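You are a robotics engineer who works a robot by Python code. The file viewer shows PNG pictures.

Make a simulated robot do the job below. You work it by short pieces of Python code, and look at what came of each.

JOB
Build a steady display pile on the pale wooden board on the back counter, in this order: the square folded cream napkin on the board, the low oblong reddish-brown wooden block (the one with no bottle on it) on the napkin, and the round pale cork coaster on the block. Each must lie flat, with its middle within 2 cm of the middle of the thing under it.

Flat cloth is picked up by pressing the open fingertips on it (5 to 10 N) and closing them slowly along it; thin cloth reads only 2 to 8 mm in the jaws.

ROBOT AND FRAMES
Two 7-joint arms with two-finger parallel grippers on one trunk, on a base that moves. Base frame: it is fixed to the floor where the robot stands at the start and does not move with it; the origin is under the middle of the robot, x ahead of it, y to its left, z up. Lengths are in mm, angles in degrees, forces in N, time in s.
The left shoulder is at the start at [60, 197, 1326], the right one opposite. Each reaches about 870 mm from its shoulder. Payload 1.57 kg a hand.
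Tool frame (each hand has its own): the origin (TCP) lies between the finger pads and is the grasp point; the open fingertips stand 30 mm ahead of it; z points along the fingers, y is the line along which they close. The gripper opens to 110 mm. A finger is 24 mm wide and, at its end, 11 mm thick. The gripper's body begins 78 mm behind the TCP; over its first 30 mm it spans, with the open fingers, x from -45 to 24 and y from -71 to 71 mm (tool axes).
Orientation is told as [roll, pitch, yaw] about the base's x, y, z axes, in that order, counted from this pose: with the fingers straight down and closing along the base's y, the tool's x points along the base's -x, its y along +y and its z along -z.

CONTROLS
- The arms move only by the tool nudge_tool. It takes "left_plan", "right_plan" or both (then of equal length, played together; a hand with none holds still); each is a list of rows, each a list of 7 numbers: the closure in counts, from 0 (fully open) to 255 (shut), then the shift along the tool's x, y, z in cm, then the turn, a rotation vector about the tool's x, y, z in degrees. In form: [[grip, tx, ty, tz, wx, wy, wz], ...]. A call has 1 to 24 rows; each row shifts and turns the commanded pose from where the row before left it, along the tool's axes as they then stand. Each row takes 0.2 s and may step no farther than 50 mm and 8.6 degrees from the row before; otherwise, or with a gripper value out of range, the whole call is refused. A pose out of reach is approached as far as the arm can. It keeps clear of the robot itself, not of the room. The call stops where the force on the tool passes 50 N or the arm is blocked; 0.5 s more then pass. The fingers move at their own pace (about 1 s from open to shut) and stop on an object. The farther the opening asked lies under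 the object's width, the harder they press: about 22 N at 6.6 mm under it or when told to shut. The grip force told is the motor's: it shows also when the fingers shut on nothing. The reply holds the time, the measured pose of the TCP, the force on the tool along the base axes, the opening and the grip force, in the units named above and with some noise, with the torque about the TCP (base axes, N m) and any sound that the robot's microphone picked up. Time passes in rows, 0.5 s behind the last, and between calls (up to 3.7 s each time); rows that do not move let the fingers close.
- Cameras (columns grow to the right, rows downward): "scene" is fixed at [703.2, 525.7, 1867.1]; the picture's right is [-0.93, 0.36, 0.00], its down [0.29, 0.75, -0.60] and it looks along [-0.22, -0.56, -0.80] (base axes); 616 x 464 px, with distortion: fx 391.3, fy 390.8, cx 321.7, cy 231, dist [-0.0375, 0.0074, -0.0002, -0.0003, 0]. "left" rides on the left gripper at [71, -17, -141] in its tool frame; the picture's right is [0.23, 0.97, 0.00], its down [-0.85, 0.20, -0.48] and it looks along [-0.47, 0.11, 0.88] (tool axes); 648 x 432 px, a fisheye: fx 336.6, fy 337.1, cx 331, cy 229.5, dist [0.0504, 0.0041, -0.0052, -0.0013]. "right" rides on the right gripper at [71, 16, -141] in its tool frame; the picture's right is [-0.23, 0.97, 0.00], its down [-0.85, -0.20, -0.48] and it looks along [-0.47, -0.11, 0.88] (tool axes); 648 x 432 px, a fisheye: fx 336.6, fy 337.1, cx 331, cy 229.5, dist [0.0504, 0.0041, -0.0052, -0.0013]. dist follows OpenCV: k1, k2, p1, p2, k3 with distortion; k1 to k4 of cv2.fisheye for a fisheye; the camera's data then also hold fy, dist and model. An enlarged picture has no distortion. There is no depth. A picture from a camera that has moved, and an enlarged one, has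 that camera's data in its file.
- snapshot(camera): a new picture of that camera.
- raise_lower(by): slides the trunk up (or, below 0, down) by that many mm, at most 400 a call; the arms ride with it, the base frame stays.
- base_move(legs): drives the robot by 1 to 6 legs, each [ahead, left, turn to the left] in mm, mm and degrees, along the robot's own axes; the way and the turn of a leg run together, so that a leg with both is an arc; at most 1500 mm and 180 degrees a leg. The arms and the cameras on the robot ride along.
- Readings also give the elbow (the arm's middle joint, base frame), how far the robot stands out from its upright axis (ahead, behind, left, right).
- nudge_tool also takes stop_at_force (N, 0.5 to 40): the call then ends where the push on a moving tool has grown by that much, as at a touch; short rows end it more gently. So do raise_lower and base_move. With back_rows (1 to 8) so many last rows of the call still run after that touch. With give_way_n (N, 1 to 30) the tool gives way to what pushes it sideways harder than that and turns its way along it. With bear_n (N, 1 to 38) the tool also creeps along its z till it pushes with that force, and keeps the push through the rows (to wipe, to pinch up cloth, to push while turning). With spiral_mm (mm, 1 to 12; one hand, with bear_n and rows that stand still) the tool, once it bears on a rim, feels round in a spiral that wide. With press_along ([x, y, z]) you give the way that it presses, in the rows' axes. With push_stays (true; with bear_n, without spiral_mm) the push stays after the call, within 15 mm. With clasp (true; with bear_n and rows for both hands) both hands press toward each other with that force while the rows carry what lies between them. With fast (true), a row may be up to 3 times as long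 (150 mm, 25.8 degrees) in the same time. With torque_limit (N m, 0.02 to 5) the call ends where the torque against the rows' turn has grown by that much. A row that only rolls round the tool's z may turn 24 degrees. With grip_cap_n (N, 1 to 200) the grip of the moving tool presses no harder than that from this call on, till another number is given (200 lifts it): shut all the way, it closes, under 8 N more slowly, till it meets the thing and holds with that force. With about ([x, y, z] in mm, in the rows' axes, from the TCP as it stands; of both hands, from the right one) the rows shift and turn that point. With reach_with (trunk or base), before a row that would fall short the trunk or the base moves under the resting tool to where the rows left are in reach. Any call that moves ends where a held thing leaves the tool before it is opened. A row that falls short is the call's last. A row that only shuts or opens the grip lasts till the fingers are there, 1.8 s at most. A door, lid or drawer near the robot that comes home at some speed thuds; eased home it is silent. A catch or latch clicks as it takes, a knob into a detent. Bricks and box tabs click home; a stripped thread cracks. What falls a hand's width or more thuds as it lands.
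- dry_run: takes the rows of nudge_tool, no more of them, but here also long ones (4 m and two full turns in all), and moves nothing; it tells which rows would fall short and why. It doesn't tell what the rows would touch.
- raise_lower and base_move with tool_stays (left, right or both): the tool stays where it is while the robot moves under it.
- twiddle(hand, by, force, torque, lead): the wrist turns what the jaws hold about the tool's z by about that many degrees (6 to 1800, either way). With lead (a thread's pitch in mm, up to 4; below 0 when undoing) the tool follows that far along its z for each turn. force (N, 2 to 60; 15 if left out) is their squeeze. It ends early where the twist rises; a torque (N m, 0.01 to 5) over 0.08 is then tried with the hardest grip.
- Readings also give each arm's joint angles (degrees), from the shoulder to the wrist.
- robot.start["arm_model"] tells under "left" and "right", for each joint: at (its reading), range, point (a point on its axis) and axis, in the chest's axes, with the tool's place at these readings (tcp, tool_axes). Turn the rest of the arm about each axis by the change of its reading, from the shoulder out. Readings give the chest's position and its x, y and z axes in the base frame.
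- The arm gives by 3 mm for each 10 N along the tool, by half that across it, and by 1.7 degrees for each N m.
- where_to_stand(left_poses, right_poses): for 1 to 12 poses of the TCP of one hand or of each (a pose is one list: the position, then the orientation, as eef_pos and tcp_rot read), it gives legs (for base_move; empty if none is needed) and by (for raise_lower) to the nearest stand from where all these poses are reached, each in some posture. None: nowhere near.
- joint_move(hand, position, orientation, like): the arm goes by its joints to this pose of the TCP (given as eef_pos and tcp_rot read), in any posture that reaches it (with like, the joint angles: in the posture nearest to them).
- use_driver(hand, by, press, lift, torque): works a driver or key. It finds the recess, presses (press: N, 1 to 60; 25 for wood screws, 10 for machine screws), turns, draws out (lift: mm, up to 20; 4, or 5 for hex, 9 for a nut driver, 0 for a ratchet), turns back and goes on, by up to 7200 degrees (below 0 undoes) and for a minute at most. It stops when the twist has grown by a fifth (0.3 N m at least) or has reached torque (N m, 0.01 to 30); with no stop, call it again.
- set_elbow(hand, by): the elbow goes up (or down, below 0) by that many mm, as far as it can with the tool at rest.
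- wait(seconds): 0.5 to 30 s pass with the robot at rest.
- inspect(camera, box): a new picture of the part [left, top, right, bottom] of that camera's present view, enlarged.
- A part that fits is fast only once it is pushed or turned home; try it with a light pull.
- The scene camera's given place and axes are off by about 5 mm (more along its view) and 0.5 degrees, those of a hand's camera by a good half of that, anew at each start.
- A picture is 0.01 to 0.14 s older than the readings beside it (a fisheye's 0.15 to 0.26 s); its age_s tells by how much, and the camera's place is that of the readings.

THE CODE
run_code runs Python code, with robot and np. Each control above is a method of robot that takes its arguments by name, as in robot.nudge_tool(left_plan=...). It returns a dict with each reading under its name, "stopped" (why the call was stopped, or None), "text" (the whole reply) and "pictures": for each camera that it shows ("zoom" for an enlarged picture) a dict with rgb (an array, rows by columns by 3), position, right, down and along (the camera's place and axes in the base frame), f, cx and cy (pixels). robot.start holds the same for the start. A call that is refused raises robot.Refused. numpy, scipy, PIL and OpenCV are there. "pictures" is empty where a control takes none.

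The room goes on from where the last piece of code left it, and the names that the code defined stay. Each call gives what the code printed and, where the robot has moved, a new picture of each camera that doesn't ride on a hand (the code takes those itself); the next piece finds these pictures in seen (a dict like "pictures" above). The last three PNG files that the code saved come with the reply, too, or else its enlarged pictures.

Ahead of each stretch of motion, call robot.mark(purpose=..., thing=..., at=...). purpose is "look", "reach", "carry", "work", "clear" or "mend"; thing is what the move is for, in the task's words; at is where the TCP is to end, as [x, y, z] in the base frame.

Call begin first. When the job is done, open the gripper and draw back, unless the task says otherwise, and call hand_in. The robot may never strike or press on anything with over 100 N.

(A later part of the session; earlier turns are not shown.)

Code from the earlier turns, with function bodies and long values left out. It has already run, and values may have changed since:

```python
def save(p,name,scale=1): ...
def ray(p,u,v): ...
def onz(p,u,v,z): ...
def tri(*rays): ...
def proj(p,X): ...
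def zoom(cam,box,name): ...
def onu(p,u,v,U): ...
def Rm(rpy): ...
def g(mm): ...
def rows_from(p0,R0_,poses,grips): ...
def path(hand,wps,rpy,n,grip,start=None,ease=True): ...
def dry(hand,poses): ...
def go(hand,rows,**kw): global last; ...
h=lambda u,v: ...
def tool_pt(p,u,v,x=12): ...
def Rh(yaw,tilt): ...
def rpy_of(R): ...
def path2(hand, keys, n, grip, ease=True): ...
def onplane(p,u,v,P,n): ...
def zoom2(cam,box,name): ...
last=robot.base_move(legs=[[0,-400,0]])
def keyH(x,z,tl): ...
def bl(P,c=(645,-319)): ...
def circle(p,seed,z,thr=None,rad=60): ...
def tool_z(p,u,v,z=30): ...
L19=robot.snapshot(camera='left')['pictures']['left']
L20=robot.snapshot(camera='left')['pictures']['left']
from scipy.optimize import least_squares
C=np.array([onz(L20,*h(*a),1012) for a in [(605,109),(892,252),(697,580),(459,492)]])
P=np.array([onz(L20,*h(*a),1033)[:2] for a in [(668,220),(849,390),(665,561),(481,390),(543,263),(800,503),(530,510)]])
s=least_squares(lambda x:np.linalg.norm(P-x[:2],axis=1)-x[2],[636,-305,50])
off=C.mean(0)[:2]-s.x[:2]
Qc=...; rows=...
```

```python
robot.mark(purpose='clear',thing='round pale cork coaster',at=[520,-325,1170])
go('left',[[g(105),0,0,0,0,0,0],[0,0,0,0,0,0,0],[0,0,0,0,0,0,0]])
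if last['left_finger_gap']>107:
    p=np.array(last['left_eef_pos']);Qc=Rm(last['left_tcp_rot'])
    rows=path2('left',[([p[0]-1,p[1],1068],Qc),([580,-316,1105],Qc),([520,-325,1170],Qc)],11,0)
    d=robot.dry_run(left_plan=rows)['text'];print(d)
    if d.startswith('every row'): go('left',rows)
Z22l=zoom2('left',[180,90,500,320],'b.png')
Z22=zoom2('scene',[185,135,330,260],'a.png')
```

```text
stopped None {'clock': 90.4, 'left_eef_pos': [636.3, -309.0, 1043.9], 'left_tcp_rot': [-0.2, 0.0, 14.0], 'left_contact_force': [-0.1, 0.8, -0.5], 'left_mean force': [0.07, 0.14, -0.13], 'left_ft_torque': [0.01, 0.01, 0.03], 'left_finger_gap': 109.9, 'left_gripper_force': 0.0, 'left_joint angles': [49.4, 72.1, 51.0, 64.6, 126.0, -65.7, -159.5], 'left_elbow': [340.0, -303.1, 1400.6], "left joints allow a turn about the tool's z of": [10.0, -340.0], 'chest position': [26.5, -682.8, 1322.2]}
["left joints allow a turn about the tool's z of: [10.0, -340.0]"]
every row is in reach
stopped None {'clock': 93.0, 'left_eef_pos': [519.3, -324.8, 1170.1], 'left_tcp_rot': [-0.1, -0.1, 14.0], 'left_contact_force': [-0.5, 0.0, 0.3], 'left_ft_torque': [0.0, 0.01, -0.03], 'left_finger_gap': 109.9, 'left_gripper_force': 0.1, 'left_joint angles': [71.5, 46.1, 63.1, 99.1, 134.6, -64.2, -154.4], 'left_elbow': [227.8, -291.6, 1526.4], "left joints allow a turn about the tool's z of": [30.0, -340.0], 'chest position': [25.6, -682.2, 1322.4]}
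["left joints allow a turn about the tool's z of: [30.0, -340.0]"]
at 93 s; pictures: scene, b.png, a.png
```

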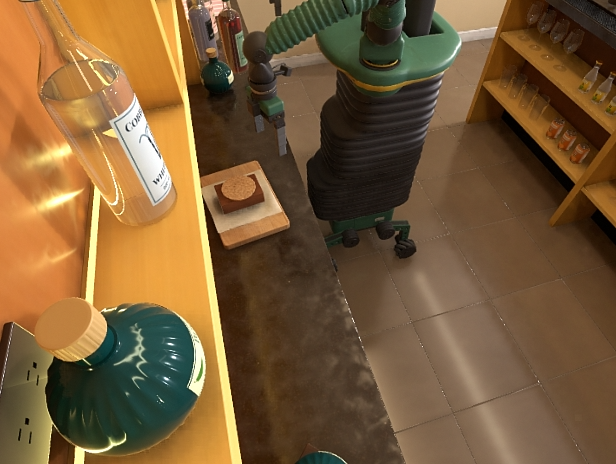

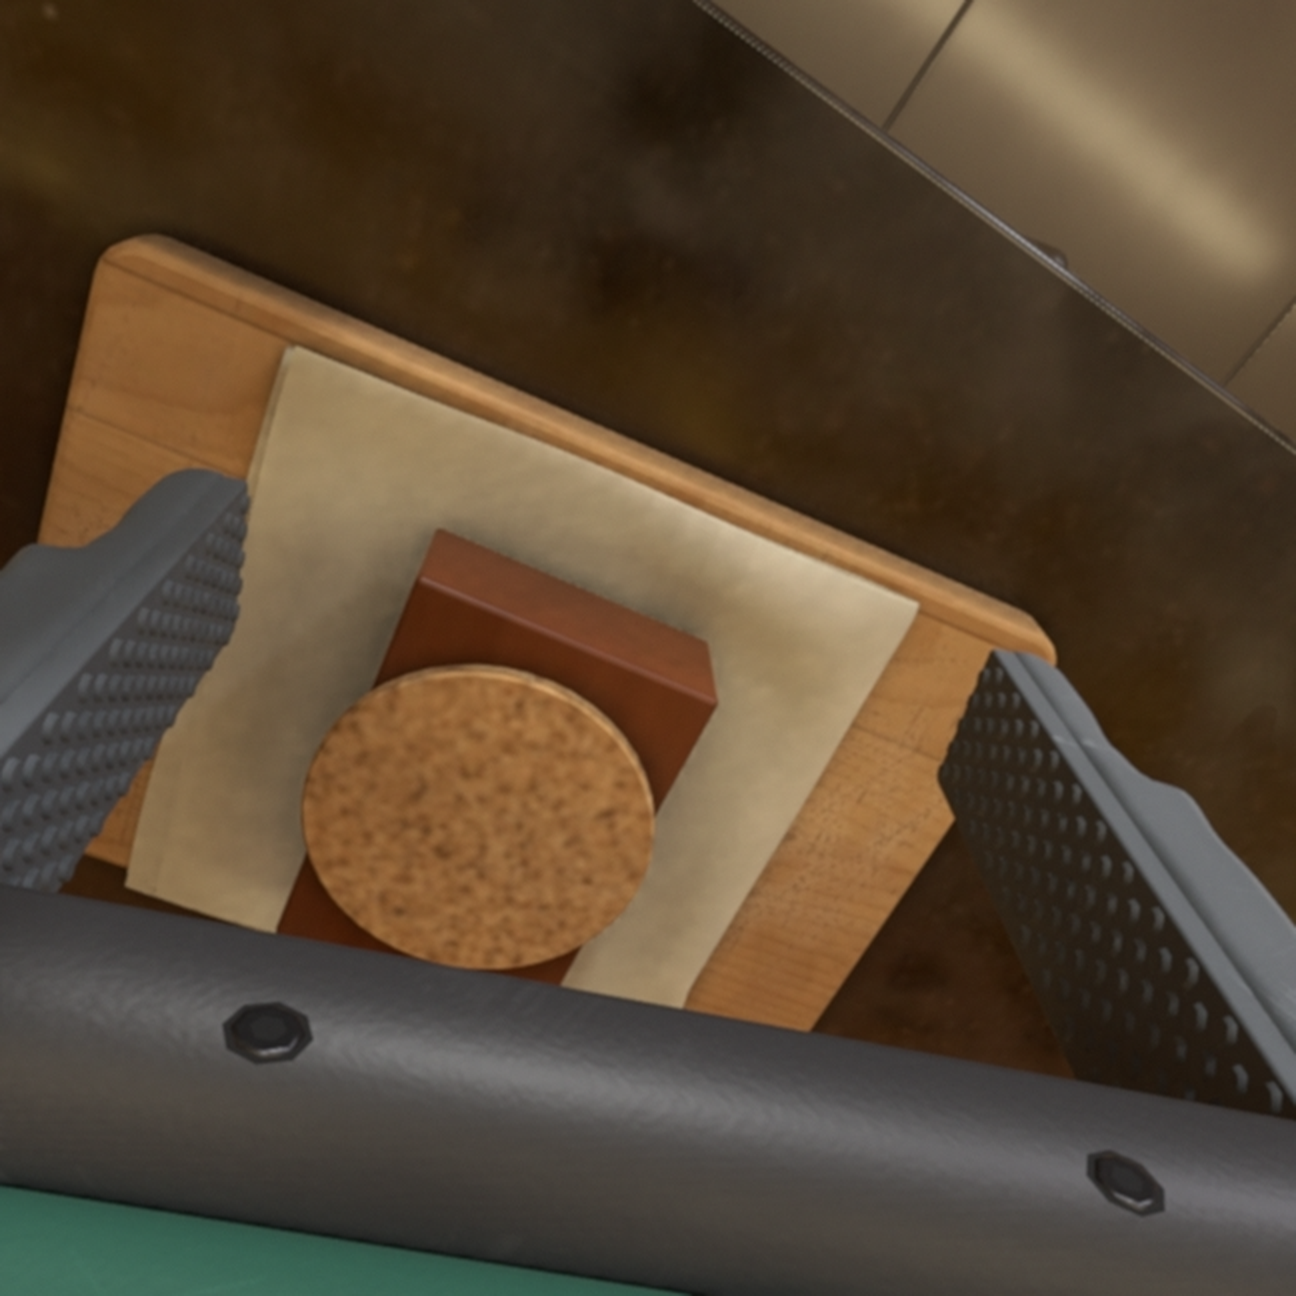

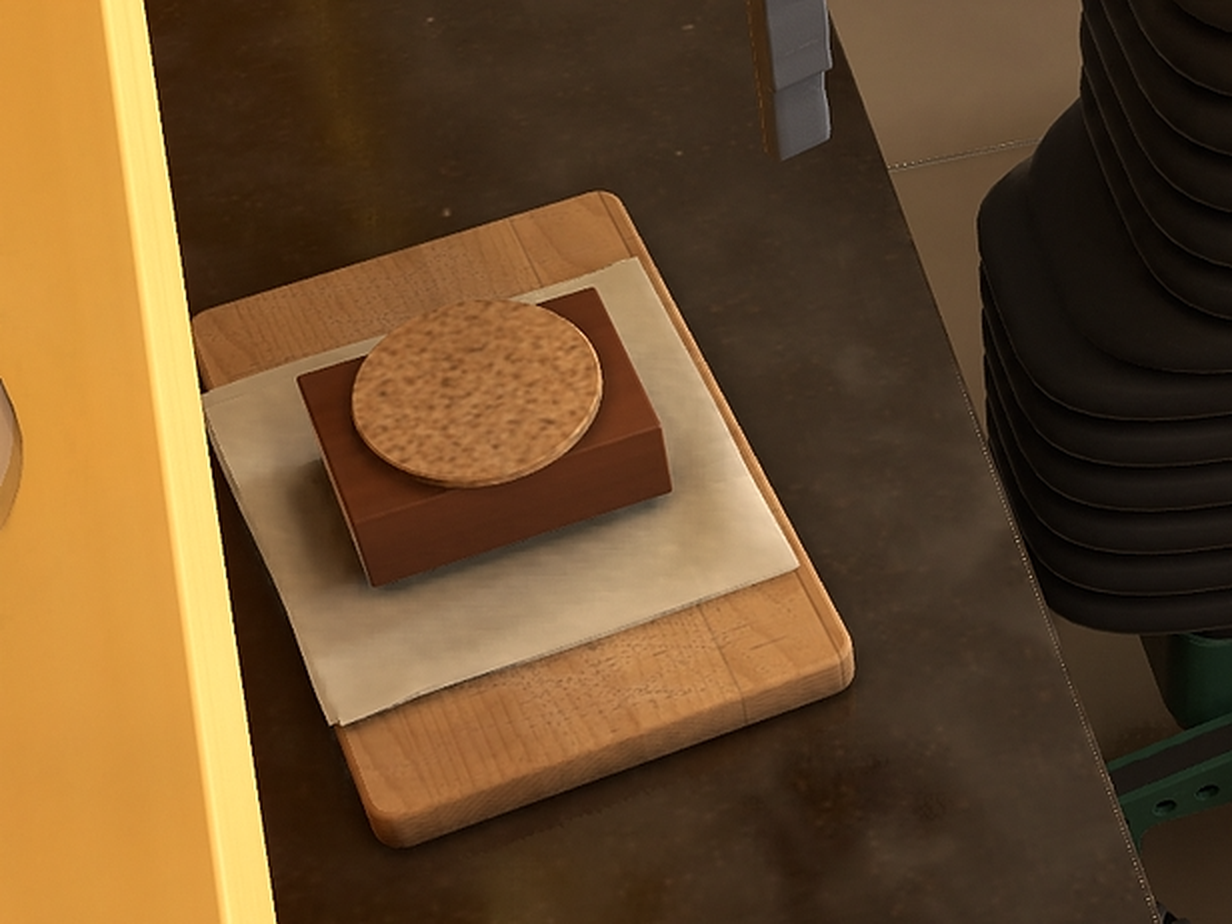

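```python
cen=lambda pts,z:np.mean([onz(Z22,*h(*a),z)[:2] for a in pts],0)
b=cen([(190,315),(612,187),(849,664),(382,824)],942)
n=cen([(201,396),(638,258),(799,566),(331,725)],946)
kk=cen([(296,376),(595,286),(662,426),(356,521)],990)
co=cen([(352,398),(602,382),(487,299),(467,481)],996)
print(np.linalg.norm(n-b),np.linalg.norm(kk-n),np.linalg.norm(co-kk))
```

```text
4.7449740627188035 4.002639311455842 0.8987377899859355
at 93 s; pictures: none, as the robot has not moved
```

Request:
hand_in()

```text
Handed in.
```

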